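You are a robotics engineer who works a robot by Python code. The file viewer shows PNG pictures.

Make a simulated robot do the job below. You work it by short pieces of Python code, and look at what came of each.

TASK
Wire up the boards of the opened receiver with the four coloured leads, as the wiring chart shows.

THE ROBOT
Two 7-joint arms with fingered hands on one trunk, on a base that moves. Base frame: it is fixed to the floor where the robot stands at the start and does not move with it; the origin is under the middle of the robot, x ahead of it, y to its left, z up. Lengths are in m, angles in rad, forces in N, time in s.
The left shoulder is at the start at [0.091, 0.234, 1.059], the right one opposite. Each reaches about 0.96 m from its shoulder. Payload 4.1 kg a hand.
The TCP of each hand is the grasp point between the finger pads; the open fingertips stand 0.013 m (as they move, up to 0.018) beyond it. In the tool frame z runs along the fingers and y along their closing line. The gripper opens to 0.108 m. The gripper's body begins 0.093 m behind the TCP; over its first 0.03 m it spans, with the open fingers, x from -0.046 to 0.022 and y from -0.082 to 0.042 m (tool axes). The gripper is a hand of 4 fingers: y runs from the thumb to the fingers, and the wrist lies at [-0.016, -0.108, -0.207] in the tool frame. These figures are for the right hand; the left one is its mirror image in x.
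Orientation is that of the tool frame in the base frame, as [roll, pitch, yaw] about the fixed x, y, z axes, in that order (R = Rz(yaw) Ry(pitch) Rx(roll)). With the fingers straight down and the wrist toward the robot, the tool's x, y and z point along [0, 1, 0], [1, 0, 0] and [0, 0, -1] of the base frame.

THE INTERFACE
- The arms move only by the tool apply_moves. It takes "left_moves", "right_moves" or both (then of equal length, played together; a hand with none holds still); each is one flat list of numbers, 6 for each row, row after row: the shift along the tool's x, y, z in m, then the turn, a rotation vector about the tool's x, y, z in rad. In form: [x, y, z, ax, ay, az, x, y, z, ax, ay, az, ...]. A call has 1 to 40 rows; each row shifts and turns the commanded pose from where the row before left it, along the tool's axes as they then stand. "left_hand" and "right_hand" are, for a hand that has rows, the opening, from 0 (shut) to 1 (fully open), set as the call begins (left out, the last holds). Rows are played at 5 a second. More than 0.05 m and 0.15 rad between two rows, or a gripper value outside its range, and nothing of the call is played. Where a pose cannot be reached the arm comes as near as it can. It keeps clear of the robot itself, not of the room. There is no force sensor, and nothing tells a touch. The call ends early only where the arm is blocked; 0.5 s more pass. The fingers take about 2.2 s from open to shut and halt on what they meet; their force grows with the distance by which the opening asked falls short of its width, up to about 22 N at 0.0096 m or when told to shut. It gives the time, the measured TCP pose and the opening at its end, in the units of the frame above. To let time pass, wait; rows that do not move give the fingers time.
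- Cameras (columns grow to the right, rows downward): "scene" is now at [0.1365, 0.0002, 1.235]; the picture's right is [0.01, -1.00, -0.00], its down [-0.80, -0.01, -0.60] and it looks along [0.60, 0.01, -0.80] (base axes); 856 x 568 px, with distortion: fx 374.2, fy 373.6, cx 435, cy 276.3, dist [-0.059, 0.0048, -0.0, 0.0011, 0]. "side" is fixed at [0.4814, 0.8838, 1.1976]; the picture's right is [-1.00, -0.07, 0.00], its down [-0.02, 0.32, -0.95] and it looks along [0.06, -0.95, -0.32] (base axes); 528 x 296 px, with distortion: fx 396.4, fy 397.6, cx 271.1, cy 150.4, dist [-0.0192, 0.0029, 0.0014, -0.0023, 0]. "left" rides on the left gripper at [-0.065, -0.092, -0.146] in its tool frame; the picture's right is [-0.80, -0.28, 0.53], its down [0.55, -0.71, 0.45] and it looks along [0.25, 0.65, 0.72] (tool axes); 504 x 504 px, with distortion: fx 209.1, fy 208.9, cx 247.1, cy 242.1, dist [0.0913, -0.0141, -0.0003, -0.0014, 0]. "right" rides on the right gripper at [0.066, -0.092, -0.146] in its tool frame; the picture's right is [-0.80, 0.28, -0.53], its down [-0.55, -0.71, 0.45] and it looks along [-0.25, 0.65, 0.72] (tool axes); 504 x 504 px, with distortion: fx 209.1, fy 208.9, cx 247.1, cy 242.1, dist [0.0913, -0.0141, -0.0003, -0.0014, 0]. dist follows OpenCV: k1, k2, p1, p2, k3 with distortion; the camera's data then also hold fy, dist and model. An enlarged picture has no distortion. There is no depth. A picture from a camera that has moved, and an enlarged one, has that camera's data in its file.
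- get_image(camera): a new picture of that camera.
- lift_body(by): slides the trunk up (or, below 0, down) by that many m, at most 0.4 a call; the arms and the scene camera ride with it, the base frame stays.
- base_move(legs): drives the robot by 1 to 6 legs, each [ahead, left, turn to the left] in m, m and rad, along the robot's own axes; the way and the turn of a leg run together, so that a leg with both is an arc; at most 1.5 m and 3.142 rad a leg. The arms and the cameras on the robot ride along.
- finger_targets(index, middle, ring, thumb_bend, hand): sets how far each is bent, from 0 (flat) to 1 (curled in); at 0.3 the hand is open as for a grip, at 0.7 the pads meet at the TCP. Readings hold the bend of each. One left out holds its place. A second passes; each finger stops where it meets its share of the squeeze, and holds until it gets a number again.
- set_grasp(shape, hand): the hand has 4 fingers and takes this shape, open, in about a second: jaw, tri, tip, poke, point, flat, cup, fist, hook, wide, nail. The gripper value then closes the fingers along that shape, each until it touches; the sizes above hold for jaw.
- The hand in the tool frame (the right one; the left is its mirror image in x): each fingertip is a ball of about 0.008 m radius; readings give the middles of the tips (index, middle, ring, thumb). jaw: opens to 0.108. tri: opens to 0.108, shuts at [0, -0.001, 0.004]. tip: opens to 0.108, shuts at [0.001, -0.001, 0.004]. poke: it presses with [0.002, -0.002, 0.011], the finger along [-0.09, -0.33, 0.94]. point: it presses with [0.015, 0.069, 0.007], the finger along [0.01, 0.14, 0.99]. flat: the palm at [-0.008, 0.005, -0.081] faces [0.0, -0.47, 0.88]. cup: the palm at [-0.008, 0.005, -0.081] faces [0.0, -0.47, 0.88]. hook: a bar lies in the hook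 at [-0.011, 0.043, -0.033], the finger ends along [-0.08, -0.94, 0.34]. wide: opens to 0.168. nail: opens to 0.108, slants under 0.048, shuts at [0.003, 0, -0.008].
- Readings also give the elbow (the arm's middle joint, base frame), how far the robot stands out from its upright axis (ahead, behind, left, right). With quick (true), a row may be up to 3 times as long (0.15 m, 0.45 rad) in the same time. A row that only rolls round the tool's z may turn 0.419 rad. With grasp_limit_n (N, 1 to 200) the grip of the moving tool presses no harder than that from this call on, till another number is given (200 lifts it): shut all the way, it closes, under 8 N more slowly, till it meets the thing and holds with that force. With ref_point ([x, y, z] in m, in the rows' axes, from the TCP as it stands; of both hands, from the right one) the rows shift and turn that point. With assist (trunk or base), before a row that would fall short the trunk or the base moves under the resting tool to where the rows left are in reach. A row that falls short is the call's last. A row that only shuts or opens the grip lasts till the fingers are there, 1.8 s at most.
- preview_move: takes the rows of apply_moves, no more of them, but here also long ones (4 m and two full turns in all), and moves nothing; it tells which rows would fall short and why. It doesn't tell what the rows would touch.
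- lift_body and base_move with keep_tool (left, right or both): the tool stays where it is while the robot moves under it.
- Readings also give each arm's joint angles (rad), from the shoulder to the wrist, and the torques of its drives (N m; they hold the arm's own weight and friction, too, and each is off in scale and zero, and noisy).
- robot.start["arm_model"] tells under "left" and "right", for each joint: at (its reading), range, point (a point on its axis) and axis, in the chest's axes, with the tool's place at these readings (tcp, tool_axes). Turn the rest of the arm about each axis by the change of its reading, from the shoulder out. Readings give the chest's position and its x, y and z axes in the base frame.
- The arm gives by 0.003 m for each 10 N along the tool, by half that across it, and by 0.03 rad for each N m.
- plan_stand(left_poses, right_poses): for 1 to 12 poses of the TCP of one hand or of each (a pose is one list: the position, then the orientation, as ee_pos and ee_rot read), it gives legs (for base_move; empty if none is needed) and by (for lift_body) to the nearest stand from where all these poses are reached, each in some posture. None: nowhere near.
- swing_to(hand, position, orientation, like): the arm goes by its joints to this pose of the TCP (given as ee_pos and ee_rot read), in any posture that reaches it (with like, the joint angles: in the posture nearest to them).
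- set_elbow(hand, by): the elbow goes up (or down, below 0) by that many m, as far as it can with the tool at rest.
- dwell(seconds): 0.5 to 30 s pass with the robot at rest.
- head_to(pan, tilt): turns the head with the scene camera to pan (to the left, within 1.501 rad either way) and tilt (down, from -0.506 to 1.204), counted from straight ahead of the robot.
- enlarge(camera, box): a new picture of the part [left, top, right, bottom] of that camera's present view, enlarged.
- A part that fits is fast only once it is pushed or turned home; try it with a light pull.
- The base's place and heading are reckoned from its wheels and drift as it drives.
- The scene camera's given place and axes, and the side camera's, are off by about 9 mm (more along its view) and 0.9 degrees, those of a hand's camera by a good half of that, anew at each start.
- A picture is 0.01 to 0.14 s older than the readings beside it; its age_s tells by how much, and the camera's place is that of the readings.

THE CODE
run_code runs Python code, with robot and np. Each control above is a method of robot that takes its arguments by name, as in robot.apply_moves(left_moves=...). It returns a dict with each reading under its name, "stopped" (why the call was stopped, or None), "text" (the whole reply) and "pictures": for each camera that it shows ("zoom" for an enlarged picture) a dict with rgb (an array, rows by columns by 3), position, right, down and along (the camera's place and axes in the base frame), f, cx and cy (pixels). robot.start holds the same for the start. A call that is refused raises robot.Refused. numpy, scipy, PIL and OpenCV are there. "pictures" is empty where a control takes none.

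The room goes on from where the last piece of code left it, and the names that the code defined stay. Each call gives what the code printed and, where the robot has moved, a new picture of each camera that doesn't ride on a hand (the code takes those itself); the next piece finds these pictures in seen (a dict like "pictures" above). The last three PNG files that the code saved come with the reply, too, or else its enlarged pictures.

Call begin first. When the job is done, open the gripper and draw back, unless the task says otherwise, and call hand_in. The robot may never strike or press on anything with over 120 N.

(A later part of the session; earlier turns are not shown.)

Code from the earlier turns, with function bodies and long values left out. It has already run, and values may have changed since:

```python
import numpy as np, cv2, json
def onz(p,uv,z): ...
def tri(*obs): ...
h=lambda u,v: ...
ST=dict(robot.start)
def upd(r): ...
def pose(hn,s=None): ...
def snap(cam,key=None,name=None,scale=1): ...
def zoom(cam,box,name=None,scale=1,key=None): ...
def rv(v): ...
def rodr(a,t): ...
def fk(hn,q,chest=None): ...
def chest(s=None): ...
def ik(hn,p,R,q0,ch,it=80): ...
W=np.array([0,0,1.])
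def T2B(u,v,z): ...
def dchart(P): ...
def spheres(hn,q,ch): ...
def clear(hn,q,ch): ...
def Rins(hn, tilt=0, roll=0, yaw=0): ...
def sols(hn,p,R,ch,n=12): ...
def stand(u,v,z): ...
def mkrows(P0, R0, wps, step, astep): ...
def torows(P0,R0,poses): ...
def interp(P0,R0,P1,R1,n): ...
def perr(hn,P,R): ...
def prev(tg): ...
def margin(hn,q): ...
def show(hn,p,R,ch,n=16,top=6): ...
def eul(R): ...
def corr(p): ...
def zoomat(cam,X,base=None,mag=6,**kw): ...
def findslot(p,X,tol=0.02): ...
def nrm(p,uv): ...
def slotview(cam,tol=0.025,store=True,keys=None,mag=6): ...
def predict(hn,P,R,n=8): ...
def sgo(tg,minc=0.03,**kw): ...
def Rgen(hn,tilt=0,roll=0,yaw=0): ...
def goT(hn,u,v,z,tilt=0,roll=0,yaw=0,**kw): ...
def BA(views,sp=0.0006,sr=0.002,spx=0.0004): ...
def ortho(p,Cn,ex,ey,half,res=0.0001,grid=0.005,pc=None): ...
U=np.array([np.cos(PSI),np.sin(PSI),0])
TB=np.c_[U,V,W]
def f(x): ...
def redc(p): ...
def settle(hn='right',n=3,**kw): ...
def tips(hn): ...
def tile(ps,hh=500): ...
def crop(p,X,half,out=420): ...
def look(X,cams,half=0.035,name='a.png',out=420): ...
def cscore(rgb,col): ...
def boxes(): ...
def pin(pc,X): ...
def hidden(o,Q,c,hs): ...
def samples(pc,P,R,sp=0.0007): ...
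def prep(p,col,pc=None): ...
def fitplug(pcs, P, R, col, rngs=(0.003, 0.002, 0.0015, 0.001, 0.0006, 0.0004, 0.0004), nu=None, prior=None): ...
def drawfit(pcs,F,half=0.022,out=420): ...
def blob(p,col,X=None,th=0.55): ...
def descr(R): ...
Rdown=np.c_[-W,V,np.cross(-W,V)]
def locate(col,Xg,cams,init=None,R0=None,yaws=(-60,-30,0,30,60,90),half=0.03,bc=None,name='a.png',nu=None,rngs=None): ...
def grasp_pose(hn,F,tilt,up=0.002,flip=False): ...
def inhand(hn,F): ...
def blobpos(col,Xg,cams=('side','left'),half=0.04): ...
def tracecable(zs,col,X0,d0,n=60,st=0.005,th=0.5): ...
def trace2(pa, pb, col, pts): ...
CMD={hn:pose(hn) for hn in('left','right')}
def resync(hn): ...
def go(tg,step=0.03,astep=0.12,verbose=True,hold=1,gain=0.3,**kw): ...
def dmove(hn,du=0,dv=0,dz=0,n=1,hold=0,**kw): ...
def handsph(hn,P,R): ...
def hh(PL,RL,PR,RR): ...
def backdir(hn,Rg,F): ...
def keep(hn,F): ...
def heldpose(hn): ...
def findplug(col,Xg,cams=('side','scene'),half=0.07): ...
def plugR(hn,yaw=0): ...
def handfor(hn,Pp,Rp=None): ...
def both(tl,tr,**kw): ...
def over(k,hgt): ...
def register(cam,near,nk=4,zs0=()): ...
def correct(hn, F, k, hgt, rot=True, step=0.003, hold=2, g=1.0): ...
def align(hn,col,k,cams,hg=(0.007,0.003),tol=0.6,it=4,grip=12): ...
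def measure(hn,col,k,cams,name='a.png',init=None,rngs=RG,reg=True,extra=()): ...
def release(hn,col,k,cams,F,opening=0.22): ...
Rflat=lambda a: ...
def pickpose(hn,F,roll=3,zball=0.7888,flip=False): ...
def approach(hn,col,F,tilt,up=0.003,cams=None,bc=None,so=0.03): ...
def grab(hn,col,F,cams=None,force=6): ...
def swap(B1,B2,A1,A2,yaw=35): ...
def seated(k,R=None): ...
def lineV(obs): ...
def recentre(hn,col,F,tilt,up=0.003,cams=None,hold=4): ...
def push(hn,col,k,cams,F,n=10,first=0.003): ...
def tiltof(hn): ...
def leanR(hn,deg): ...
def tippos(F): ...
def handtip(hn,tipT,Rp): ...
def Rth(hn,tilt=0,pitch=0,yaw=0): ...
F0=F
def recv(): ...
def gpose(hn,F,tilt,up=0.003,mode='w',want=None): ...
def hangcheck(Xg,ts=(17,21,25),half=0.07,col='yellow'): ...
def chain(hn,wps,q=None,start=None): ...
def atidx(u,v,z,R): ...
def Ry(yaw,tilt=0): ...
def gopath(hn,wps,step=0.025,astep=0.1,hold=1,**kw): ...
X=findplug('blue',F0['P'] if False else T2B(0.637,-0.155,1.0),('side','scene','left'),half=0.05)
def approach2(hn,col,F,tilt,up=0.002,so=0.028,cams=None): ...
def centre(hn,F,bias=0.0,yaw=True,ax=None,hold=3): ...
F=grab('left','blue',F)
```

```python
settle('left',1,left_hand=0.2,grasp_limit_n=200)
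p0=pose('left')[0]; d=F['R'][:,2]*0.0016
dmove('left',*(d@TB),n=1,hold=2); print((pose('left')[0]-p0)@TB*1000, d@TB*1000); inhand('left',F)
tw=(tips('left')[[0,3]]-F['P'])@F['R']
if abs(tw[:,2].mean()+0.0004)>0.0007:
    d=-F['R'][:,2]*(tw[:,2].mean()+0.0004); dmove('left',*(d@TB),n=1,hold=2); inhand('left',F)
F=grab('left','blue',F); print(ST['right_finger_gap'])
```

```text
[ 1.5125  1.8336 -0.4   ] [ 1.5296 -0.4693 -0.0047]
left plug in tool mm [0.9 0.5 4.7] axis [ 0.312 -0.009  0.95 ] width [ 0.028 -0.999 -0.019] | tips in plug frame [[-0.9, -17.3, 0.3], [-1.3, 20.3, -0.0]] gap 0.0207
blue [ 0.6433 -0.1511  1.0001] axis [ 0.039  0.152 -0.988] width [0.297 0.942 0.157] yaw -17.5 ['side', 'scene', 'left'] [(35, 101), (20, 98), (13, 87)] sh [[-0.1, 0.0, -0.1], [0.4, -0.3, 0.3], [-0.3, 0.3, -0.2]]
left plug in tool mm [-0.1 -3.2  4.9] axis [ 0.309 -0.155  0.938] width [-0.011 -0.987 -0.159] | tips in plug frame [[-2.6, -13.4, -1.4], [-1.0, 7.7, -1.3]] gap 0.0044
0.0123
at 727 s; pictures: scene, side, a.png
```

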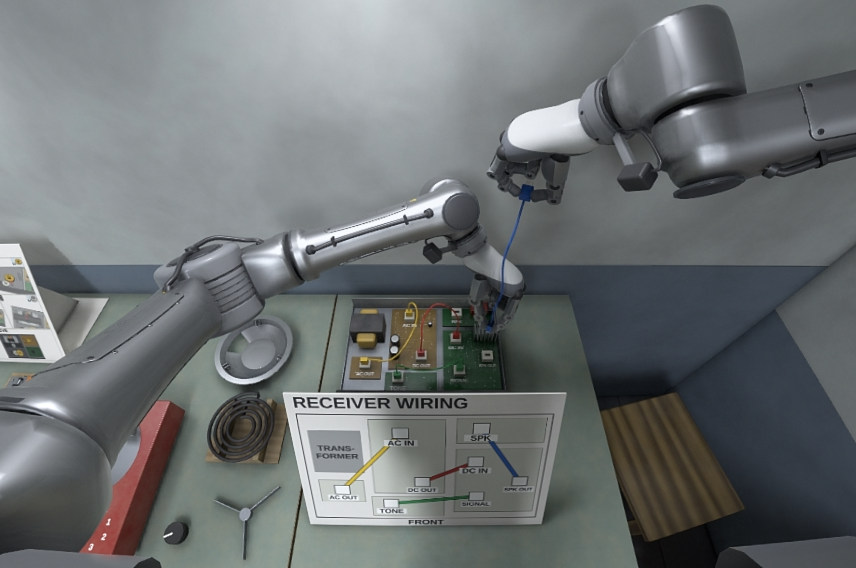

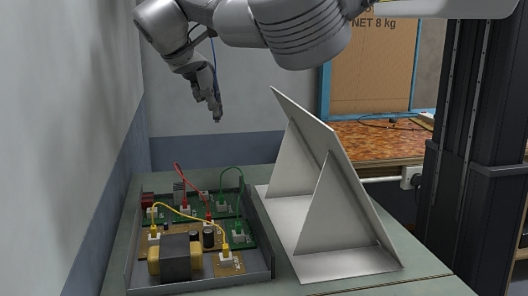

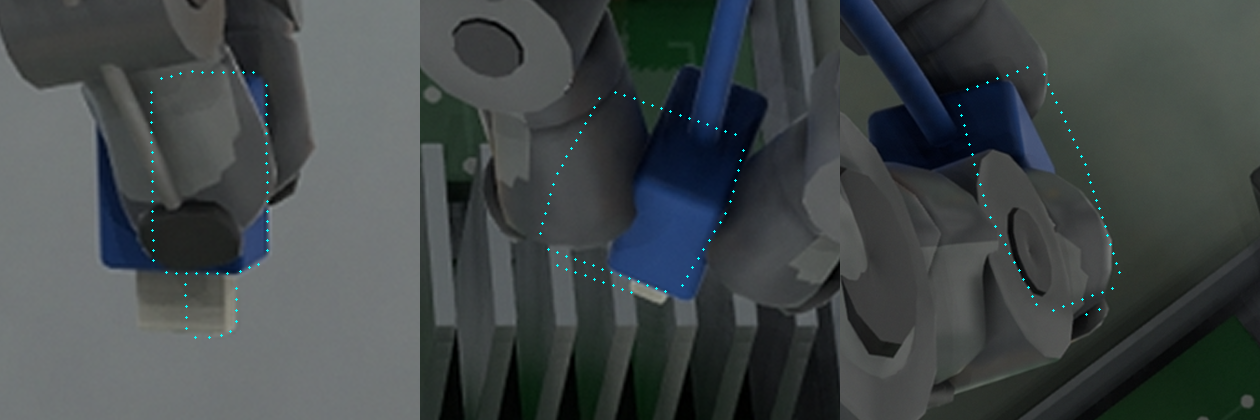

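```python
zs=look(pose('right')[0],['right'],half=0.035,name='b.png',out=500)
Pc=tips('left')[[0,3]].mean(0)-W*0.002
F=locate('blue',Pc,['side','scene','left'],init=Pc,yaws=(60,75,90)); inhand('left',F); keep('left',F)
P,R=pose('left'); c=F['P']
wps=[(c+rv(W*np.radians(a))@(P-c),rv(W*np.radians(a))@R) for a in (30,60,90)]
q=chain('left',wps); print([hh(*w,*pose('right'))[0] for w in wps])
print(robot.preview_move(left_moves=torows(P,R,wps))['text'])
```

```text
blue [ 0.6426 -0.1577  0.9983] axis [ 0.029  0.125 -0.992] width [0.376 0.918 0.126] yaw -22.3 ['side', 'scene', 'left'] [(29, 105), (28, 98), (4, 87)] sh [[0.5, -0.1, 0.2], [-0.3, -0.1, -0.2], [-0.2, 0.2, -0.0]]
left plug in tool mm [1.4 3.3 6.3] axis [ 0.308 -0.126  0.943] width [ 0.077 -0.985 -0.156] | tips in plug frame [[-3.0, -6.9, -2.1], [-2.1, 14.1, -3.7]] gap 0.0044
[ 0.642 -0.154  1.005] True [0.079 0.081 0.247] m 0.66 [ 0.82  0.43 -1.06  1.85  1.19 -1.09  0.12] elb [0.54 0.28 1.17] wr [ 0.69 -0.03  1.2 ]
[ 0.641 -0.155  1.005] True [0.022 0.141 0.247] m 0.50 [ 0.62  0.39 -1.04  2.01  0.62 -1.17  0.72] elb [0.48 0.28 1.11] wr [ 0.62 -0.02  1.2 ]
[ 0.64  -0.156  1.005] True [-0.005  0.157  0.213] m 0.46 [ 0.46  0.23 -1.05  2.04  0.11 -1.42  1.15] elb [0.42 0.23 1.06] wr [ 0.56 -0.05  1.2 ]
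[np.float64(0.081), np.float64(0.109), np.float64(0.131)]
every row is in reach
left fingertips at the last pose, as now bent (base frame): [[0.668, 0.036, 1.001], [0.653, 0.067, 1.061], [0.65, 0.086, 1.063], [0.647, 0.037, 1.002]]
at 727 s; pictures: scene, side, b.png, a.png
```

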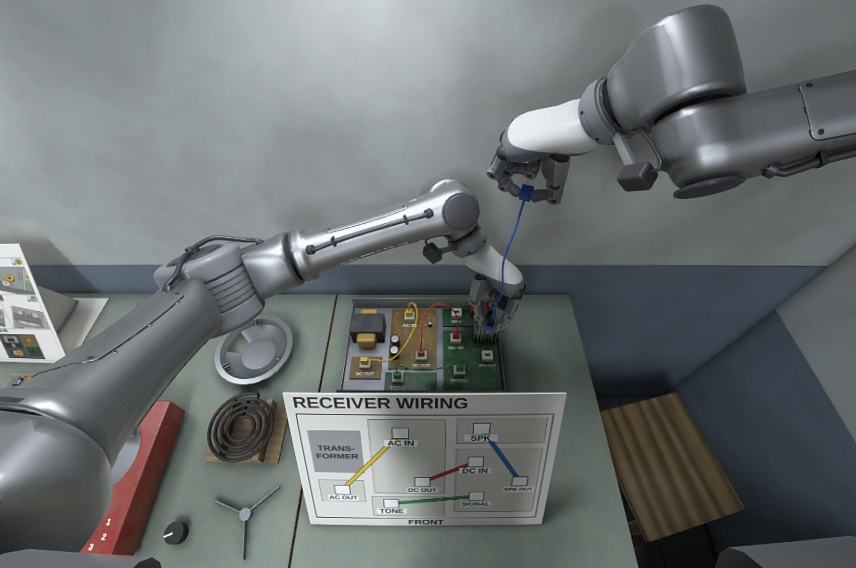

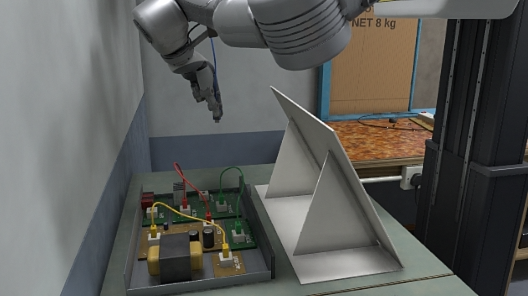

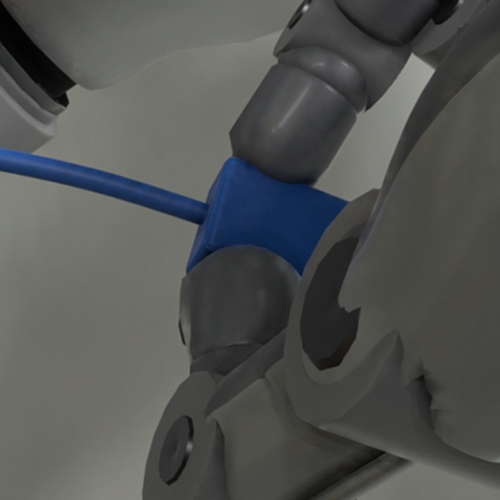

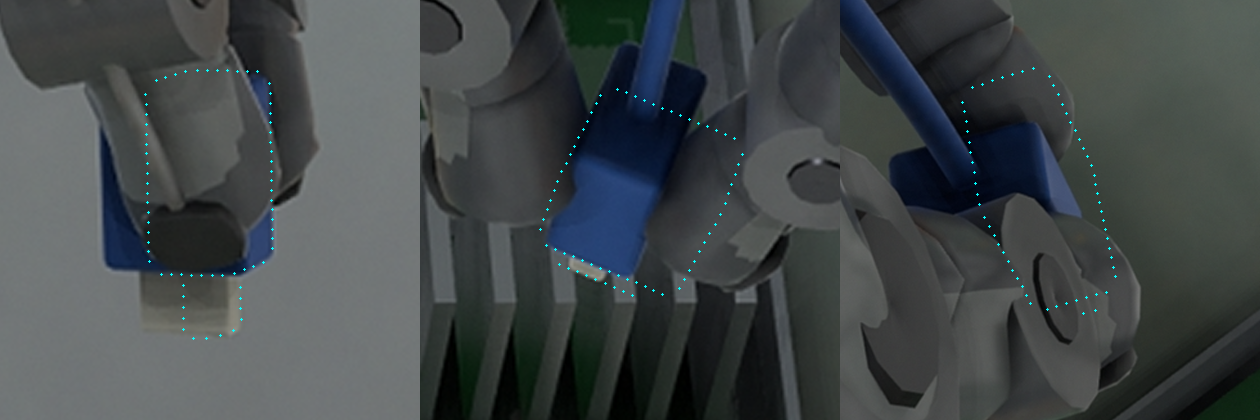

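```python
F=locate('blue',Pc,['side','scene','left'],init=Pc,yaws=(-60,-75,-90)); inhand('left',F); keep('left',F)
upd(robot.set_elbow(hand='left',by=0.12)); resync('left')
P,R=pose('left'); c=heldpose('left')[0]
wps=[(c+rv(W*np.radians(a))@(P-c)+W*0.004*a/90,rv(W*np.radians(a))@R) for a in (32,64,96)]
q=chain('left',wps); ok=clear('left',q,chest())[0]>0.035; print(ok)
if ok: r=gopath('left',wps,astep=0.14)
```

```text
blue [ 0.6408 -0.1544  0.999 ] axis [-0.014  0.023 -1.   ] width [-0.918  0.397  0.022] yaw 66.6 ['side', 'scene', 'left'] [(15, 120), (25, 87), (10, 83)] sh [[0.5, -0.1, 0.1], [-0.2, -0.0, -0.1], [-0.3, 0.1, -0.1]]
left plug in tool mm [-1.3  0.6  6.5] axis [ 0.296 -0.016  0.955] width [-0.946 -0.143  0.291] | tips in plug frame [[-1.7, -1.0, -9.7], [-3.1, 1.1, 11.3]] gap 0.0044
[ 0.644 -0.154  1.006] True [0.117 0.081 0.247] m 0.63 [ 1.4   0.56 -1.79  1.88  1.31 -0.37  0.48] elb [0.62 0.27 1.36] wr [ 0.69 -0.03  1.2 ]
[ 0.642 -0.152  1.008] True [0.094 0.145 0.249] m 0.48 [ 1.01  0.58 -1.51  2.03  0.53 -0.85  1.29] elb [0.57 0.31 1.24] wr [ 0.61 -0.02  1.2 ]
[ 0.641 -0.152  1.009] True [0.06  0.156 0.25 ] m 0.42 [ 0.84  0.45 -1.43  2.09  0.19 -1.37  1.75] elb [0.53 0.28 1.16] wr [ 0.55 -0.06  1.2 ]
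True
left [ 0.641 -0.152  1.009] q [ 0.82  0.44 -1.43  2.09  0.18 -1.37  1.74] clr [0.06  0.172 0.254] gap 0.0051 t 731.8
at 732 s; pictures: scene, side, a.png
```

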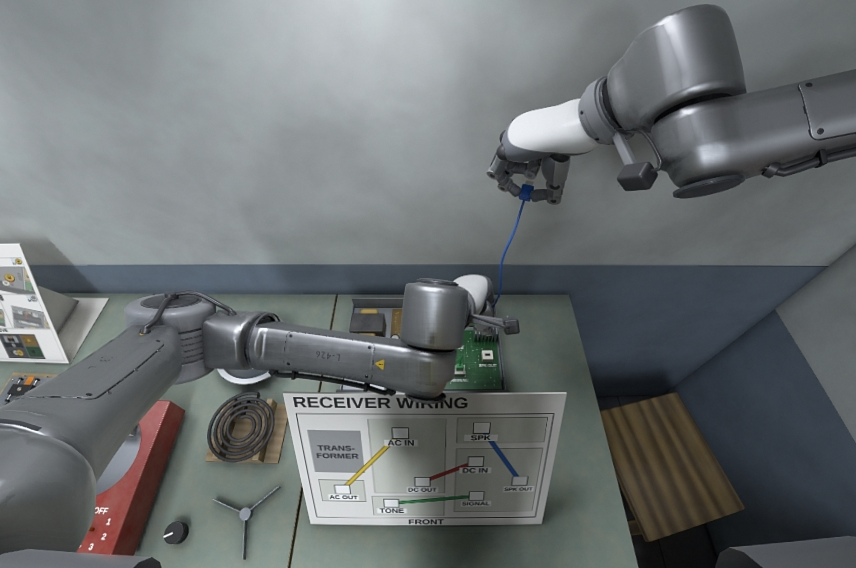

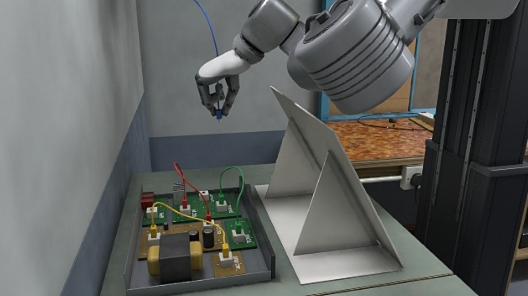

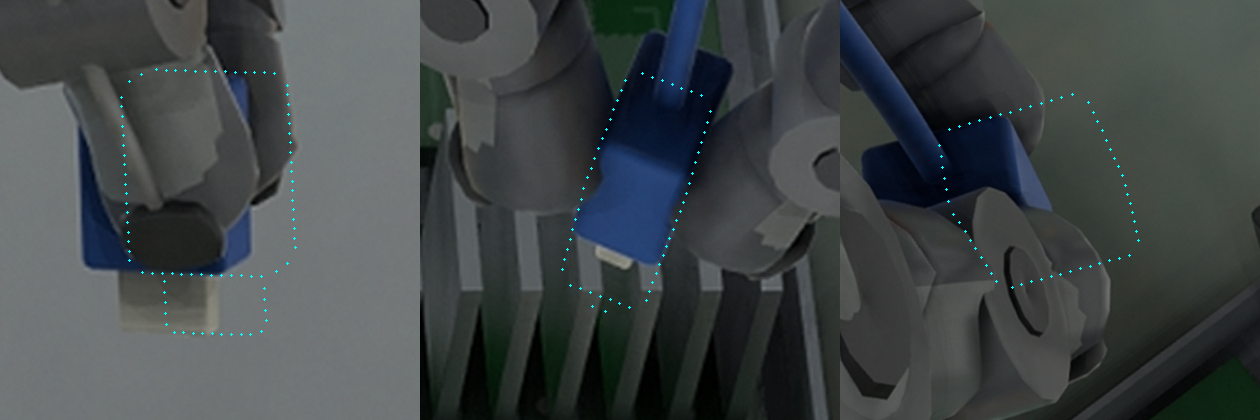

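```python
dmove('left',0,-0.006,-0.002,n=1,hold=1,left_hand=0,grasp_limit_n=1.5)
settle('left',2,left_hand=0.3)
P,R=CMD['left']; c=T2B(0.642,-0.155,1.0); bk=backdir('left',R,{'R':Rdown}); P1=P+bk*0.032
wps=[(P1,R)]+[(c+rv(W*np.radians(-a))@(P1-c),rv(W*np.radians(-a))@R) for a in (24,48,72,92)]
r=gopath('left',wps,step=0.02,astep=0.14,hold=1,grasp_limit_n=200)
X=findplug('blue',c,('side','scene','left'),half=0.04)
F=locate('blue',X,['side','scene','left'],init=X,yaws=(-60,-30,0,30,60,90)); print(ST['right_finger_gap'])
```

```text
left [ 0.671 -0.161  1.007] q [ 1.34  0.4  -1.51  1.51  2.04 -0.86 -0.61] clr [0.157 0.059 0.252] gap 0.0312 t 738.6
found [ 0.6465 -0.1579  0.9966] [0.0007, 0.0002, 0.0007]
blue [ 0.6466 -0.1575  0.9969] axis [ 0.008 -0.002 -1.   ] width [-0.547  0.837 -0.006] yaw 33.2 ['side', 'scene', 'left'] [(96, 116), (49, 82), (67, 82)] sh [[-0.5, 0.0, -0.1], [-0.5, -0.6, -0.1], [0.9, 0.6, 0.2]]
0.0123
at 739 s; pictures: scene, side, a.png
```

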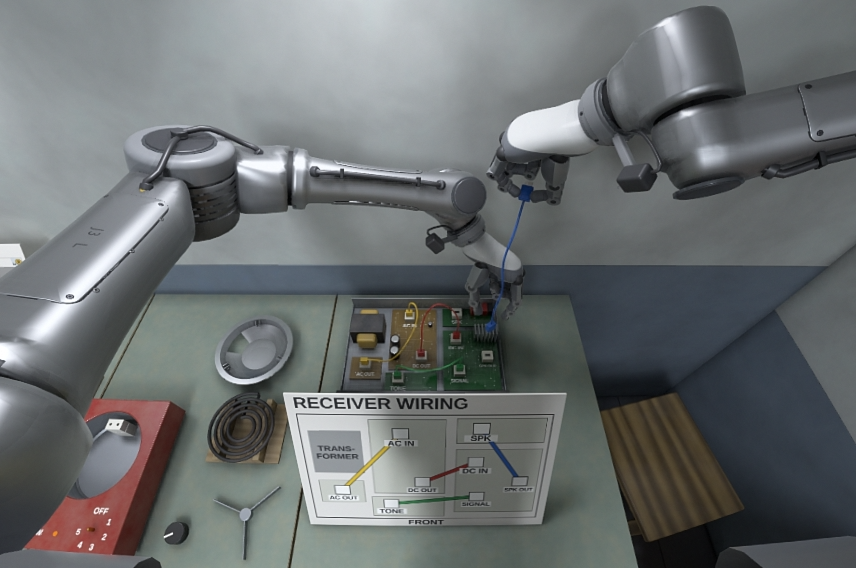

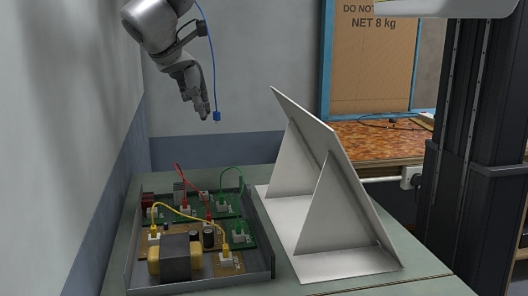

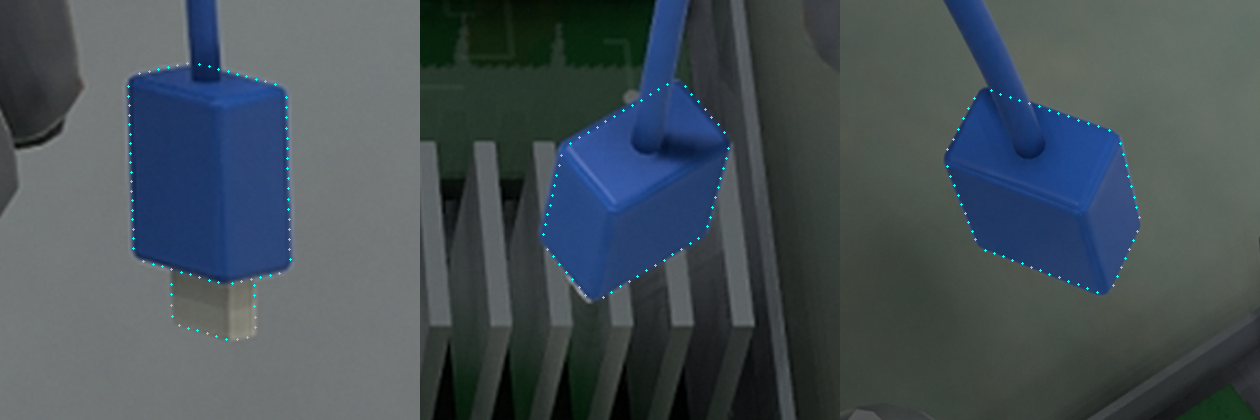

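```python
Pg,Rg=grasp_pose('left',F,17.5,0.002); print(hh(Pg,Rg,*pose('right')))
F=approach2('left','blue',F,17.5)
tw=(tips('left')[[0,3]]-F['P'])@F['R']; print(tw.mean(0)*1000,(F['sh'][2]@F['R'])*1000)
```

```text
(np.float64(0.096), np.int64(20), np.int64(2))
left err [ 0.5 -0.8 -0.4] [ 0.1 -0.3  0. ] clr [0.115 0.127 0.249] q [ 1.21  0.61 -1.67  1.91  0.81 -0.53  0.97] gap 0.0312 t 740.9
blue [ 0.6463 -0.1583  0.9961] axis [ 0.032  0.027 -0.999] width [-0.58   0.815  0.004] yaw 35.4 ['side', 'scene', 'left'] [(45, 118), (44, 82), (61, 81)] sh [[0.2, -0.0, -0.1], [0.0, -0.1, -0.1], [-0.2, 0.2, 0.2]]
left err [ 0.2 -1.5 -0.6] [-0.4 -0.2  0.3] clr [0.095 0.152 0.249] q [ 1.14  0.57 -1.62  1.96  0.66 -0.67  1.08] gap 0.0312 t 742.6
blue [ 0.6468 -0.1581  0.9966] axis [-0.004 -0.02  -1.   ] width [-0.558  0.83  -0.014] yaw 33.9 ['side', 'scene', 'left'] [(66, 116), (68, 82), (68, 80)] sh [[0.3, -0.1, -0.3], [-0.1, -0.2, -0.1], [-0.1, 0.2, 0.4]]
left plug in tool mm [ 1.  -2.3  4.8] axis [0.247 0.01  0.969] width [ 0.033 -0.999  0.002] | tips in plug frame [[0.5, -26.4, -0.3], [-1.7, 21.5, 0.5]] gap 0.0312
[-0.6128 -2.4244  0.1467] [-0.3623  0.2767  0.0195]
at 743 s; pictures: scene, side, a.png
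```

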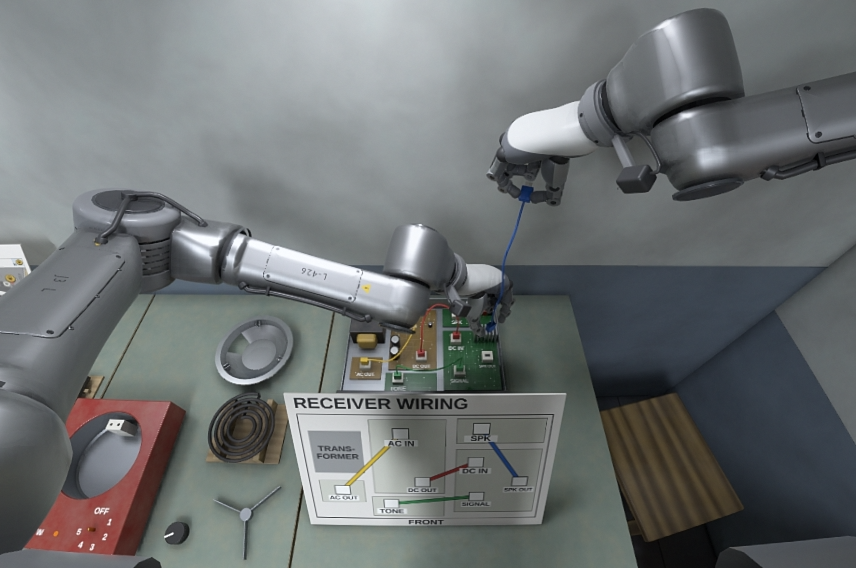

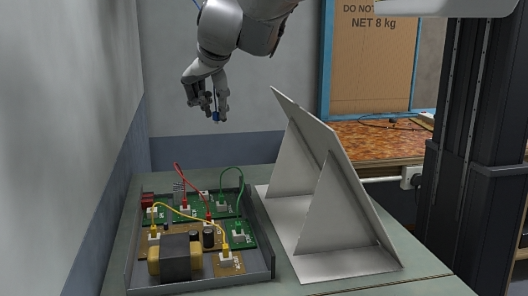

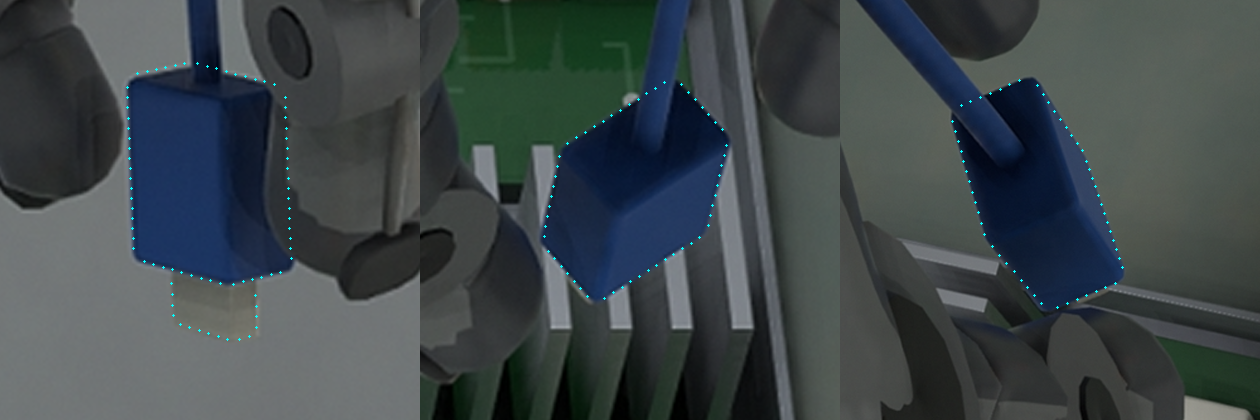

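```python
d=F['R'][:,1]*0.0017+W*0.0008
dmove('left',*(d@TB),n=1,hold=2,left_hand=0.22); inhand('left',F)
F=locate('blue',F['P'],['side','scene','left'],init=F['P'],R0=F['R'],yaws=(0,)); inhand('left',F)
tw=(tips('left')[[0,3]]-F['P'])@F['R']; print(tw.mean(0)*1000,(F['sh'][2]@F['R'])*1000)
if abs(tw[:,2].mean()-0.0003)<0.0009 and abs(tw[0,2]-tw[1,2])<0.003: F=grab('left','blue',F)
```

```text
left plug in tool mm [ 2.2 -1.7  6.3] axis [0.247 0.01  0.969] width [ 0.033 -0.999  0.002] | tips in plug frame [[-2.5, -20.6, -1.2], [-3.8, 18.4, -0.9]] gap 0.0244
blue [ 0.6471 -0.1581  0.9959] axis [-0.012 -0.007 -1.   ] width [-0.571  0.821  0.001] yaw 34.8 ['side', 'scene', 'left'] [(59, 117), (60, 82), (56, 81)] sh [[0.2, -0.1, 0.0], [-0.1, -0.2, -0.1], [-0.1, 0.4, 0.0]]
left plug in tool mm [ 2.7 -1.5  6.8] axis [ 0.248 -0.004  0.969] width [ 0.013 -1.    -0.008] | tips in plug frame [[-3.4, -20.4, -1.8], [-4.2, 18.6, -0.9]] gap 0.0244
[-3.8048 -0.9105 -1.367 ] [-0.0312  0.3689  0.1046]
at 744 s; pictures: scene, side, a.png
```

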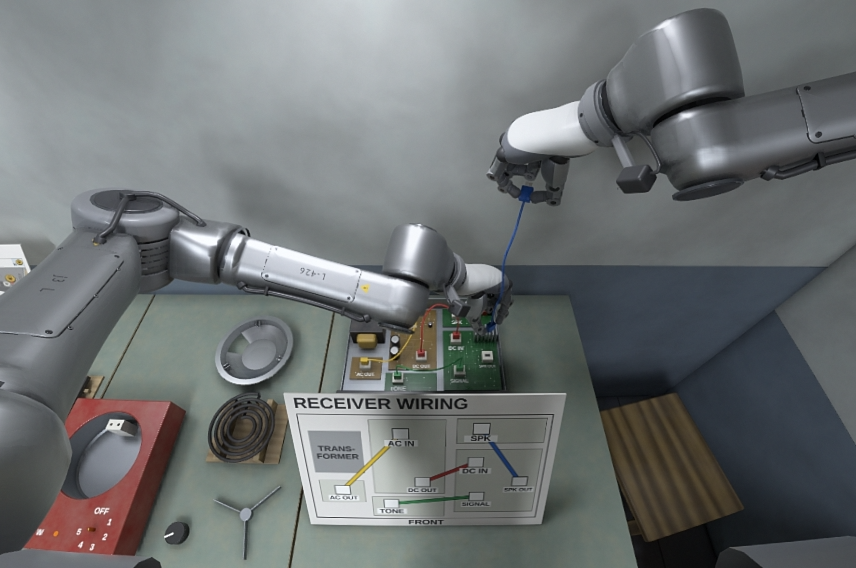

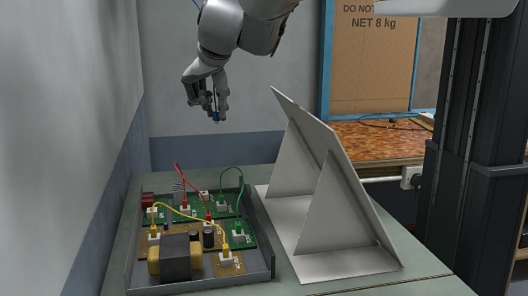

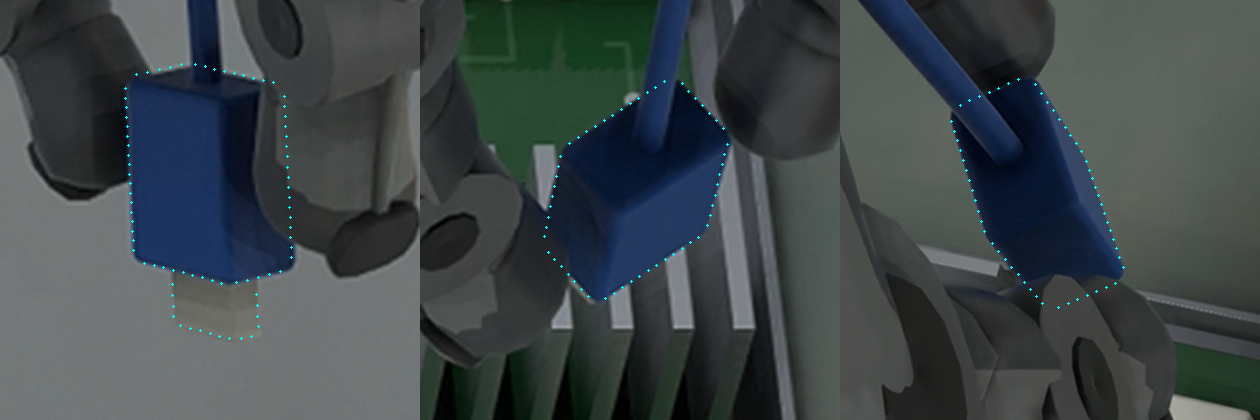

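```python
def trim(hn,F,tgt=(-0.002,0,0.0002),tol=0.0006,it=4):
    for i in range(it):
        tw=((tips(hn)[[0,3]]-F['P'])@F['R']).mean(0); e=np.array(tgt)-tw; print('  off',(tw*1000).round(1))
        if abs(e[2])<tol and abs(e[0])<0.0015 and abs(e[1])<0.0015: return True
        e[:2]*=0.7; e[2]*=0.8; dmove(hn,*((F['R']@e)@TB),n=1,hold=2)
    tw=((tips(hn)[[0,3]]-F['P'])@F['R']).mean(0); print('  off',(tw*1000).round(1)); return abs(tw[2]-tgt[2])<0.0009
if trim('left',F): F=grab('left','blue',F)
print(ST['right_finger_gap'])
```

```text
off [-3.8 -0.9 -1.4]
  off [-2.2 -0.   0.7]
blue [ 0.6466 -0.1583  0.9965] axis [-0.03   0.013 -0.999] width [-0.541  0.841  0.027] yaw 32.8 ['side', 'scene', 'left'] [(53, 114), (51, 84), (44, 81)] sh [[0.1, 0.0, -0.3], [-0.2, 0.2, -0.2], [0.1, -0.2, 0.6]]
left plug in tool mm [-0.3 -1.4  5.2] axis [ 0.245 -0.031  0.969] width [ 0.041 -0.998 -0.043] | tips in plug frame [[-1.7, -14.9, 0.4], [-1.6, 14.0, 0.5]] gap 0.014
0.0123
at 747 s; pictures: scene, side, a.png
```

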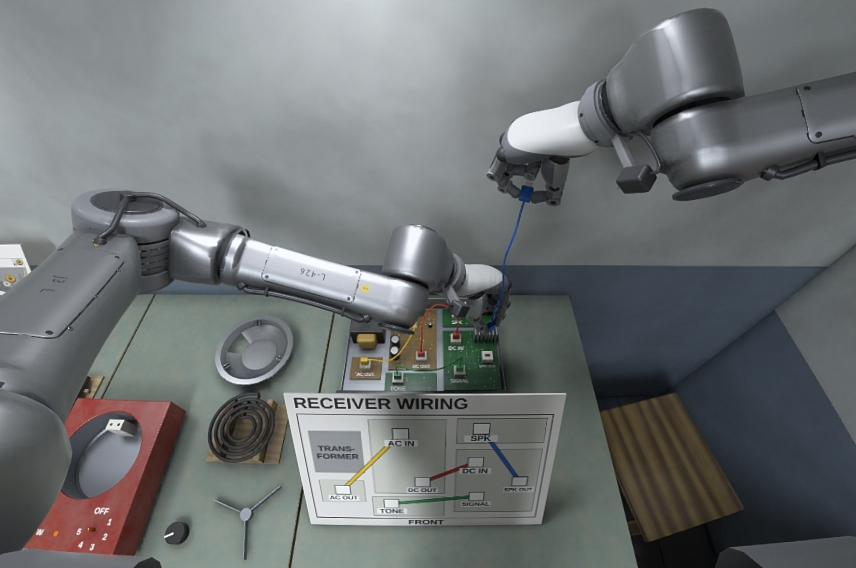

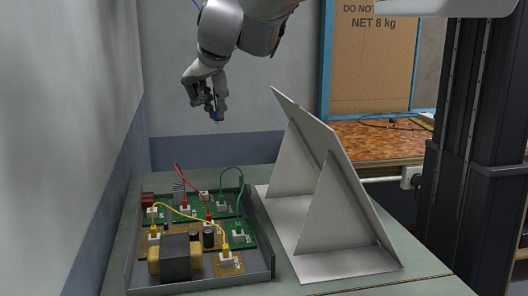

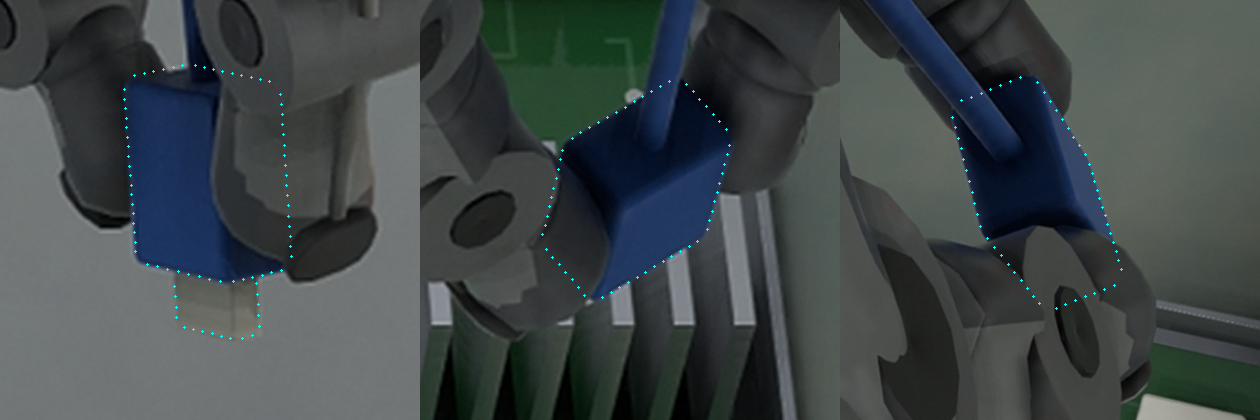

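```python
r=both(handfor('left',T2B(0.65,-0.11,1.08),plugR('left',30)),(T2B(0.70,-0.24,1.19),Rgen('right',-5,5,-5)),step=0.02,astep=0.08,hold=0,verbose=False)
if r: r=both(handfor('left',T2B(0.67,-0.07,1.19),plugR('left',35)),(T2B(0.675,-0.21,1.09),Rgen('right',5,10,0)),step=0.02,astep=0.08)
zs=look(T2B(0.66,-0.14,1.15),['scene','side'],half=0.13,name='b.png',out=600)
```

```text
hand gap 0.075
hand gap 0.061
left err [-0.7 -1.8 -0.3] [-0.2 -0.   0.1] clr [0.22  0.132 0.442] q [ 1.49  0.96 -1.56  2.27  1.04 -0.65  1.04] gap 0.014 t 751.3
right err [ 1.3  1.2 -1.6] [-0.2  0.  -0.1] clr [0.168 0.119 0.334] q [ 1.37  1.2  -1.64  2.04  2.28 -0.55 -0.98] gap 0.0123 t 751.3
at 752 s; pictures: scene, side, b.png
```

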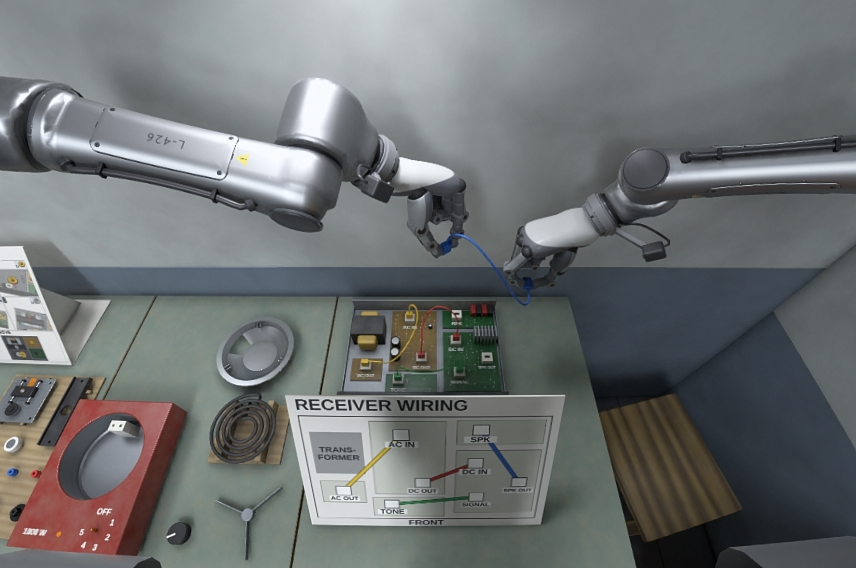

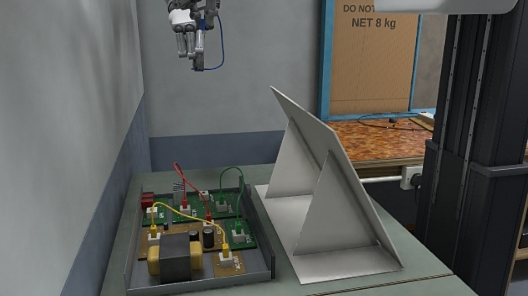

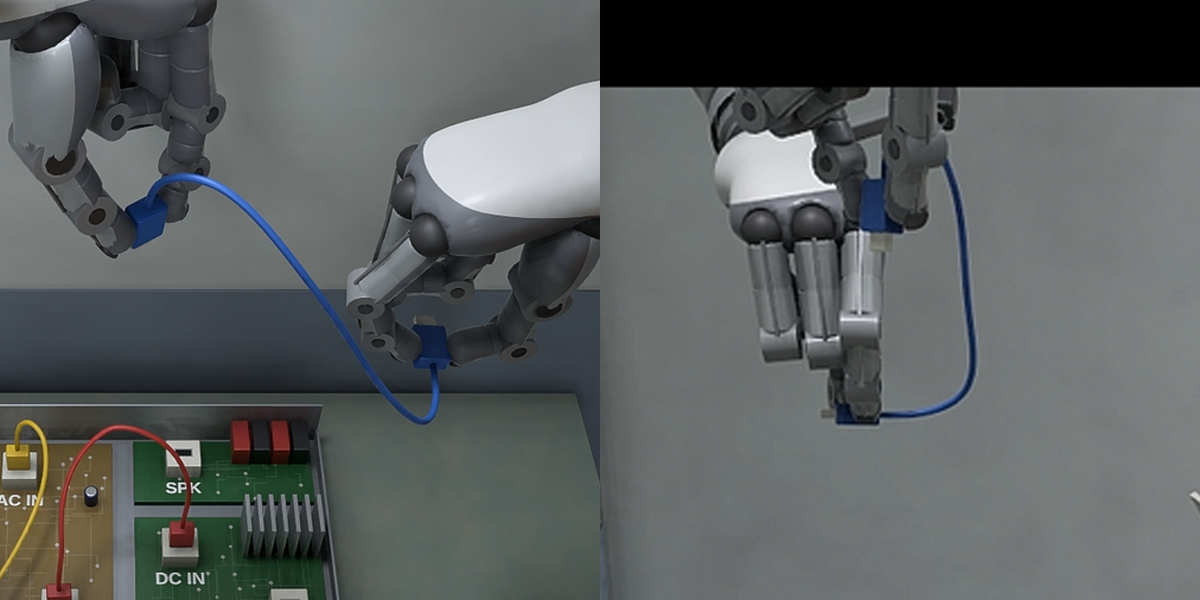

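```python
settle('right',2,right_hand=0.45,grasp_limit_n=200)
r=goT('right',0.69,-0.30,1.10,tilt=15,verbose=False)
upd(robot.set_grasp(shape='tip',hand='right')); settle('right',2,right_hand=0.33)
upd(robot.dwell(seconds=2))
X=findplug('blue',T2B(0.665,-0.13,1.02),('side','scene','right'),half=0.06)
F=locate('blue',X,['side','scene','right'],init=X,yaws=(-90,-60,-30,0,30,60))
for t in (16,20):
    Pg,Rg=gpose('right',F,t); print(t,hh(*pose('left'),Pg,Rg),predict('right',Pg,Rg))
print(ST['left_finger_gap'])
```

```text
found [ 0.6057 -0.0622  1.0205] [0.0012, 0.0007, 0.0013]
blue [ 0.6043 -0.0617  1.023 ] axis [-0.021 -0.149 -0.989] width [-0.465  0.877 -0.122] yaw 27.9 ['side', 'scene', 'right'] [(87, 115), (62, 82), (85, 107)] sh [[0.1, -0.1, -0.5], [-0.1, 0.4, 0.1], [0.1, -0.3, 0.4]]
16 (np.float64(-0.037), np.int64(5), np.int64(20)) (array([0.0882, 0.0676, 0.2679]), True, array([ 1.4757,  0.5785, -1.7016,  1.7955,  2.1411, -0.9144, -0.7404]))
20 (np.float64(-0.037), np.int64(6), np.int64(20)) (array([0.0914, 0.066 , 0.265 ]), True, array([ 1.4617,  0.5508, -1.6839,  1.7261,  2.2015, -0.988 , -0.7574]))
0.0136
at 764 s; pictures: scene, side, a.png
```

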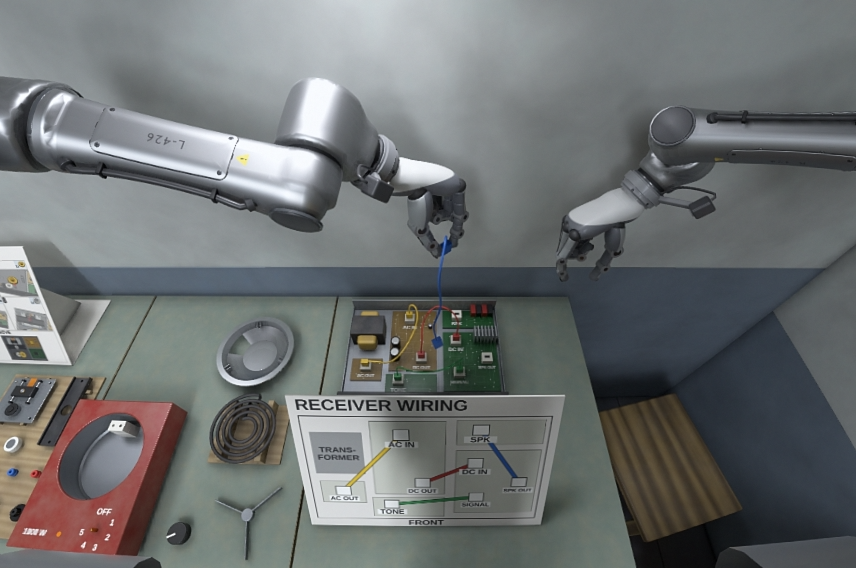

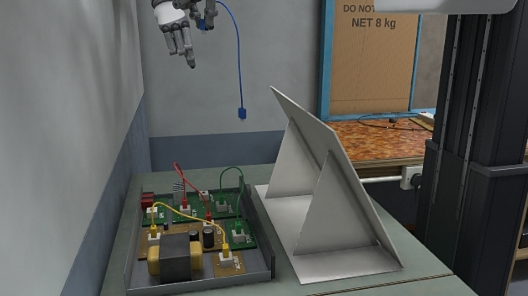

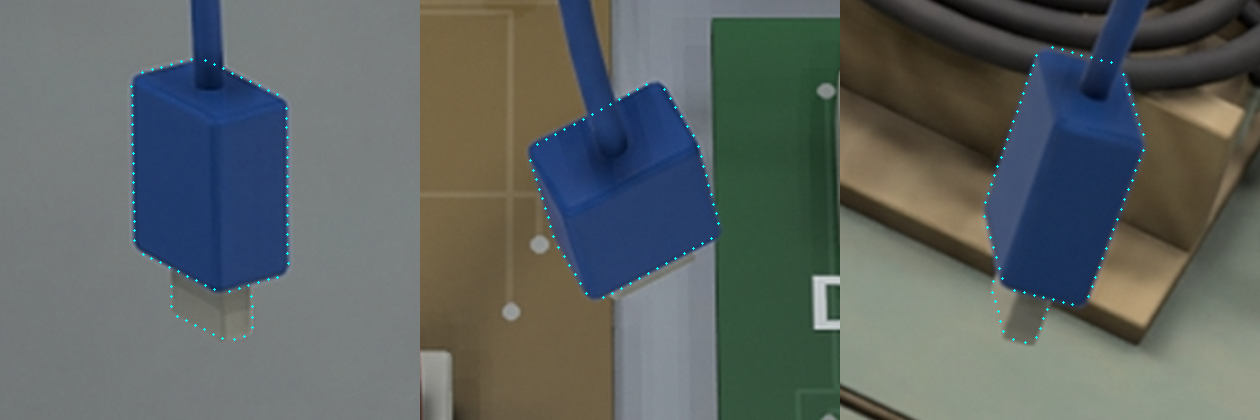

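```python
Rp=rv(U*np.radians(10))@plugR('left',75)
tg=handfor('left',T2B(0.675,-0.05,1.195),Rp); print(predict('left',*tg))
r=sgo({'left':tg},step=0.008,astep=0.07,hold=5)
upd(robot.dwell(seconds=1.5))
X=findplug('blue',T2B(0.635,-0.10,1.025),('side','scene','right'),half=0.06)
F=locate('blue',X,['side','scene','right'],init=X,yaws=(-90,-60,-30,0,30,60))
for t in (16,20):
    Pg,Rg=gpose('right',F,t); print(t,hh(*pose('left'),Pg,Rg),hh(*pose('left'),Pg+backdir('right',Rg,F)*0.028,Rg),predict('right',Pg+backdir('right',Rg,F)*0.028,Rg))
print(ST['left_finger_gap'])
```

```text
(array([0.2163, 0.1294, 0.4413]), True, array([ 1.4988,  0.8237, -1.5351,  2.3985,  0.7773, -1.3689,  1.831 ]))
left err [ 0.8 -0.7  2. ] [ 0.1 -0.1 -0. ] clr [0.217 0.139 0.454] q [ 1.5   0.83 -1.53  2.41  0.77 -1.38  1.84] gap 0.0136 t 767.4
found [ 0.6454 -0.1147  1.0249] [0.0009, 0.0007, 0.0003]
blue [ 0.6458 -0.1149  1.0249] axis [ 0.13  -0.009 -0.991] width [0.971 0.204 0.126] yaw -78.2 ['side', 'scene', 'right'] [(94, 122), (58, 76), (91, 111)] sh [[0.1, 0.1, -0.3], [-0.0, 0.1, 0.2], [-0.1, -0.2, 0.2]]
16 (np.float64(0.089), np.int64(0), np.int64(4)) (np.float64(0.104), np.int64(0), np.int64(4)) (array([0.073 , 0.0918, 0.2944]), False, array([ 1.9951,  0.2072, -2.5356,  2.3397,  2.8323,  1.2407,  0.2522]))
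20 (np.float64(0.092), np.int64(0), np.int64(4)) (np.float64(0.109), np.int64(0), np.int64(4)) (array([0.0638, 0.0904, 0.2678]), False, array([ 1.8222,  0.5839, -2.5356,  2.3349,  2.8323,  0.998 , -0.1015]))
0.0136
at 770 s; pictures: scene, side, a.png
```

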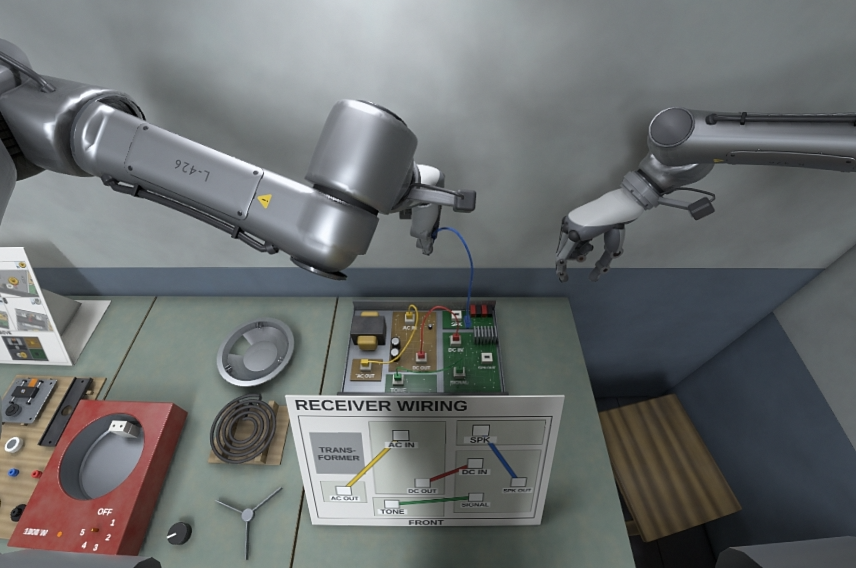

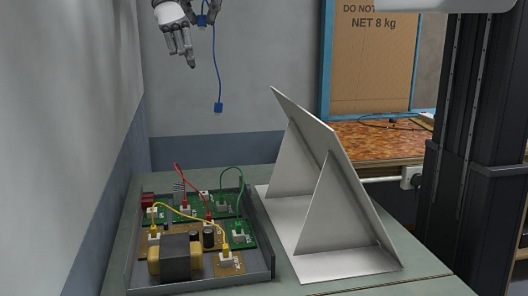

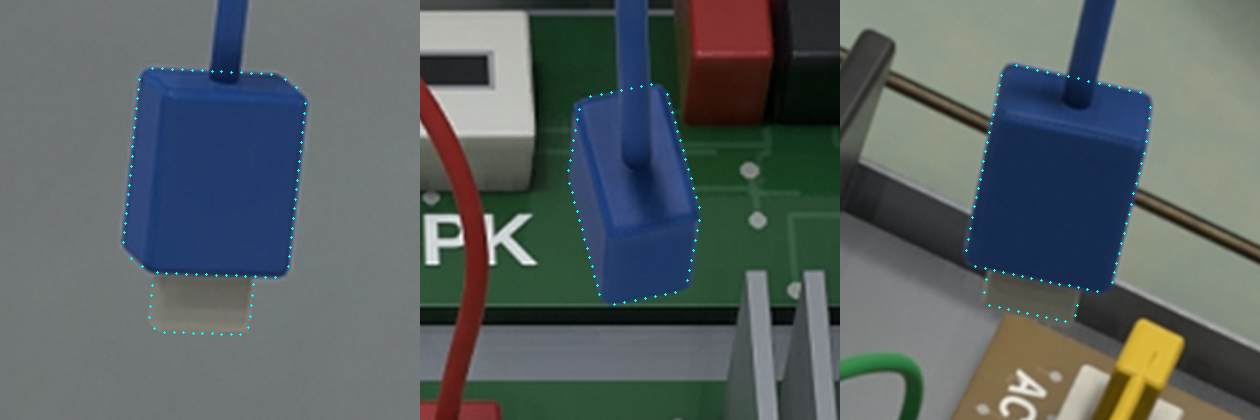

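```python
Rp=rv(T2B(0.85,0.53,0)*np.radians(22))@plugR('left',88)
tg=handfor('left',T2B(0.66,-0.05,1.195),Rp); print(predict('left',*tg))
r=sgo({'left':tg},step=0.008,astep=0.06,hold=5)
upd(robot.dwell(seconds=1.5))
X=findplug('blue',T2B(0.67,-0.12,1.02),('side','scene','right'),half=0.06)
F=locate('blue',X,['side','scene','right'],init=X,yaws=(-90,-60,-30,0,30,60))
for t in (16,20):
    Pg,Rg=gpose('right',F,t); print(t,hh(*pose('left'),Pg,Rg),hh(*pose('left'),Pg+backdir('right',Rg,F)*0.028,Rg),predict('right',Pg+backdir('right',Rg,F)*0.028,Rg))
print(ST['left_finger_gap'])
```

```text
(array([0.2175, 0.1349, 0.4468]), True, array([ 1.6108,  0.6835, -1.5086,  2.3002,  1.1295, -1.5822,  1.9716]))
left err [ 0.4 -0.6 -1.8] [ 0.3 -0.1 -0. ] clr [0.217 0.147 0.449] q [ 1.61  0.69 -1.5   2.32  1.13 -1.6   1.98] gap 0.0128 t 773.5
found [ 0.6831 -0.1169  1.011 ] [0.0003, 0.0003, 0.0004]
blue [ 0.6829 -0.1169  1.0107] axis [ 0.147  0.056 -0.987] width [0.651 0.746 0.14 ] yaw -41.1 ['side', 'scene', 'right'] [(103, 116), (46, 78), (86, 105)] sh [[0.2, -0.1, -0.1], [-0.2, 0.1, 0.1], [0.0, 0.0, -0.0]]
16 (np.float64(0.088), np.int64(0), np.int64(4)) (np.float64(0.102), np.int64(0), np.int64(4)) (array([0.1157, 0.0759, 0.263 ]), True, array([ 1.8303,  0.6187, -2.4919,  2.0554,  2.4384,  0.5455, -0.2636]))
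20 (np.float64(0.091), np.int64(0), np.int64(4)) (np.float64(0.106), np.int64(0), np.int64(4)) (array([0.1229, 0.0742, 0.2619]), True, array([ 1.7549,  0.7217, -2.3908,  2.0272,  2.3637,  0.4188, -0.2527]))
0.0123
at 775 s; pictures: scene, side, a.png
```

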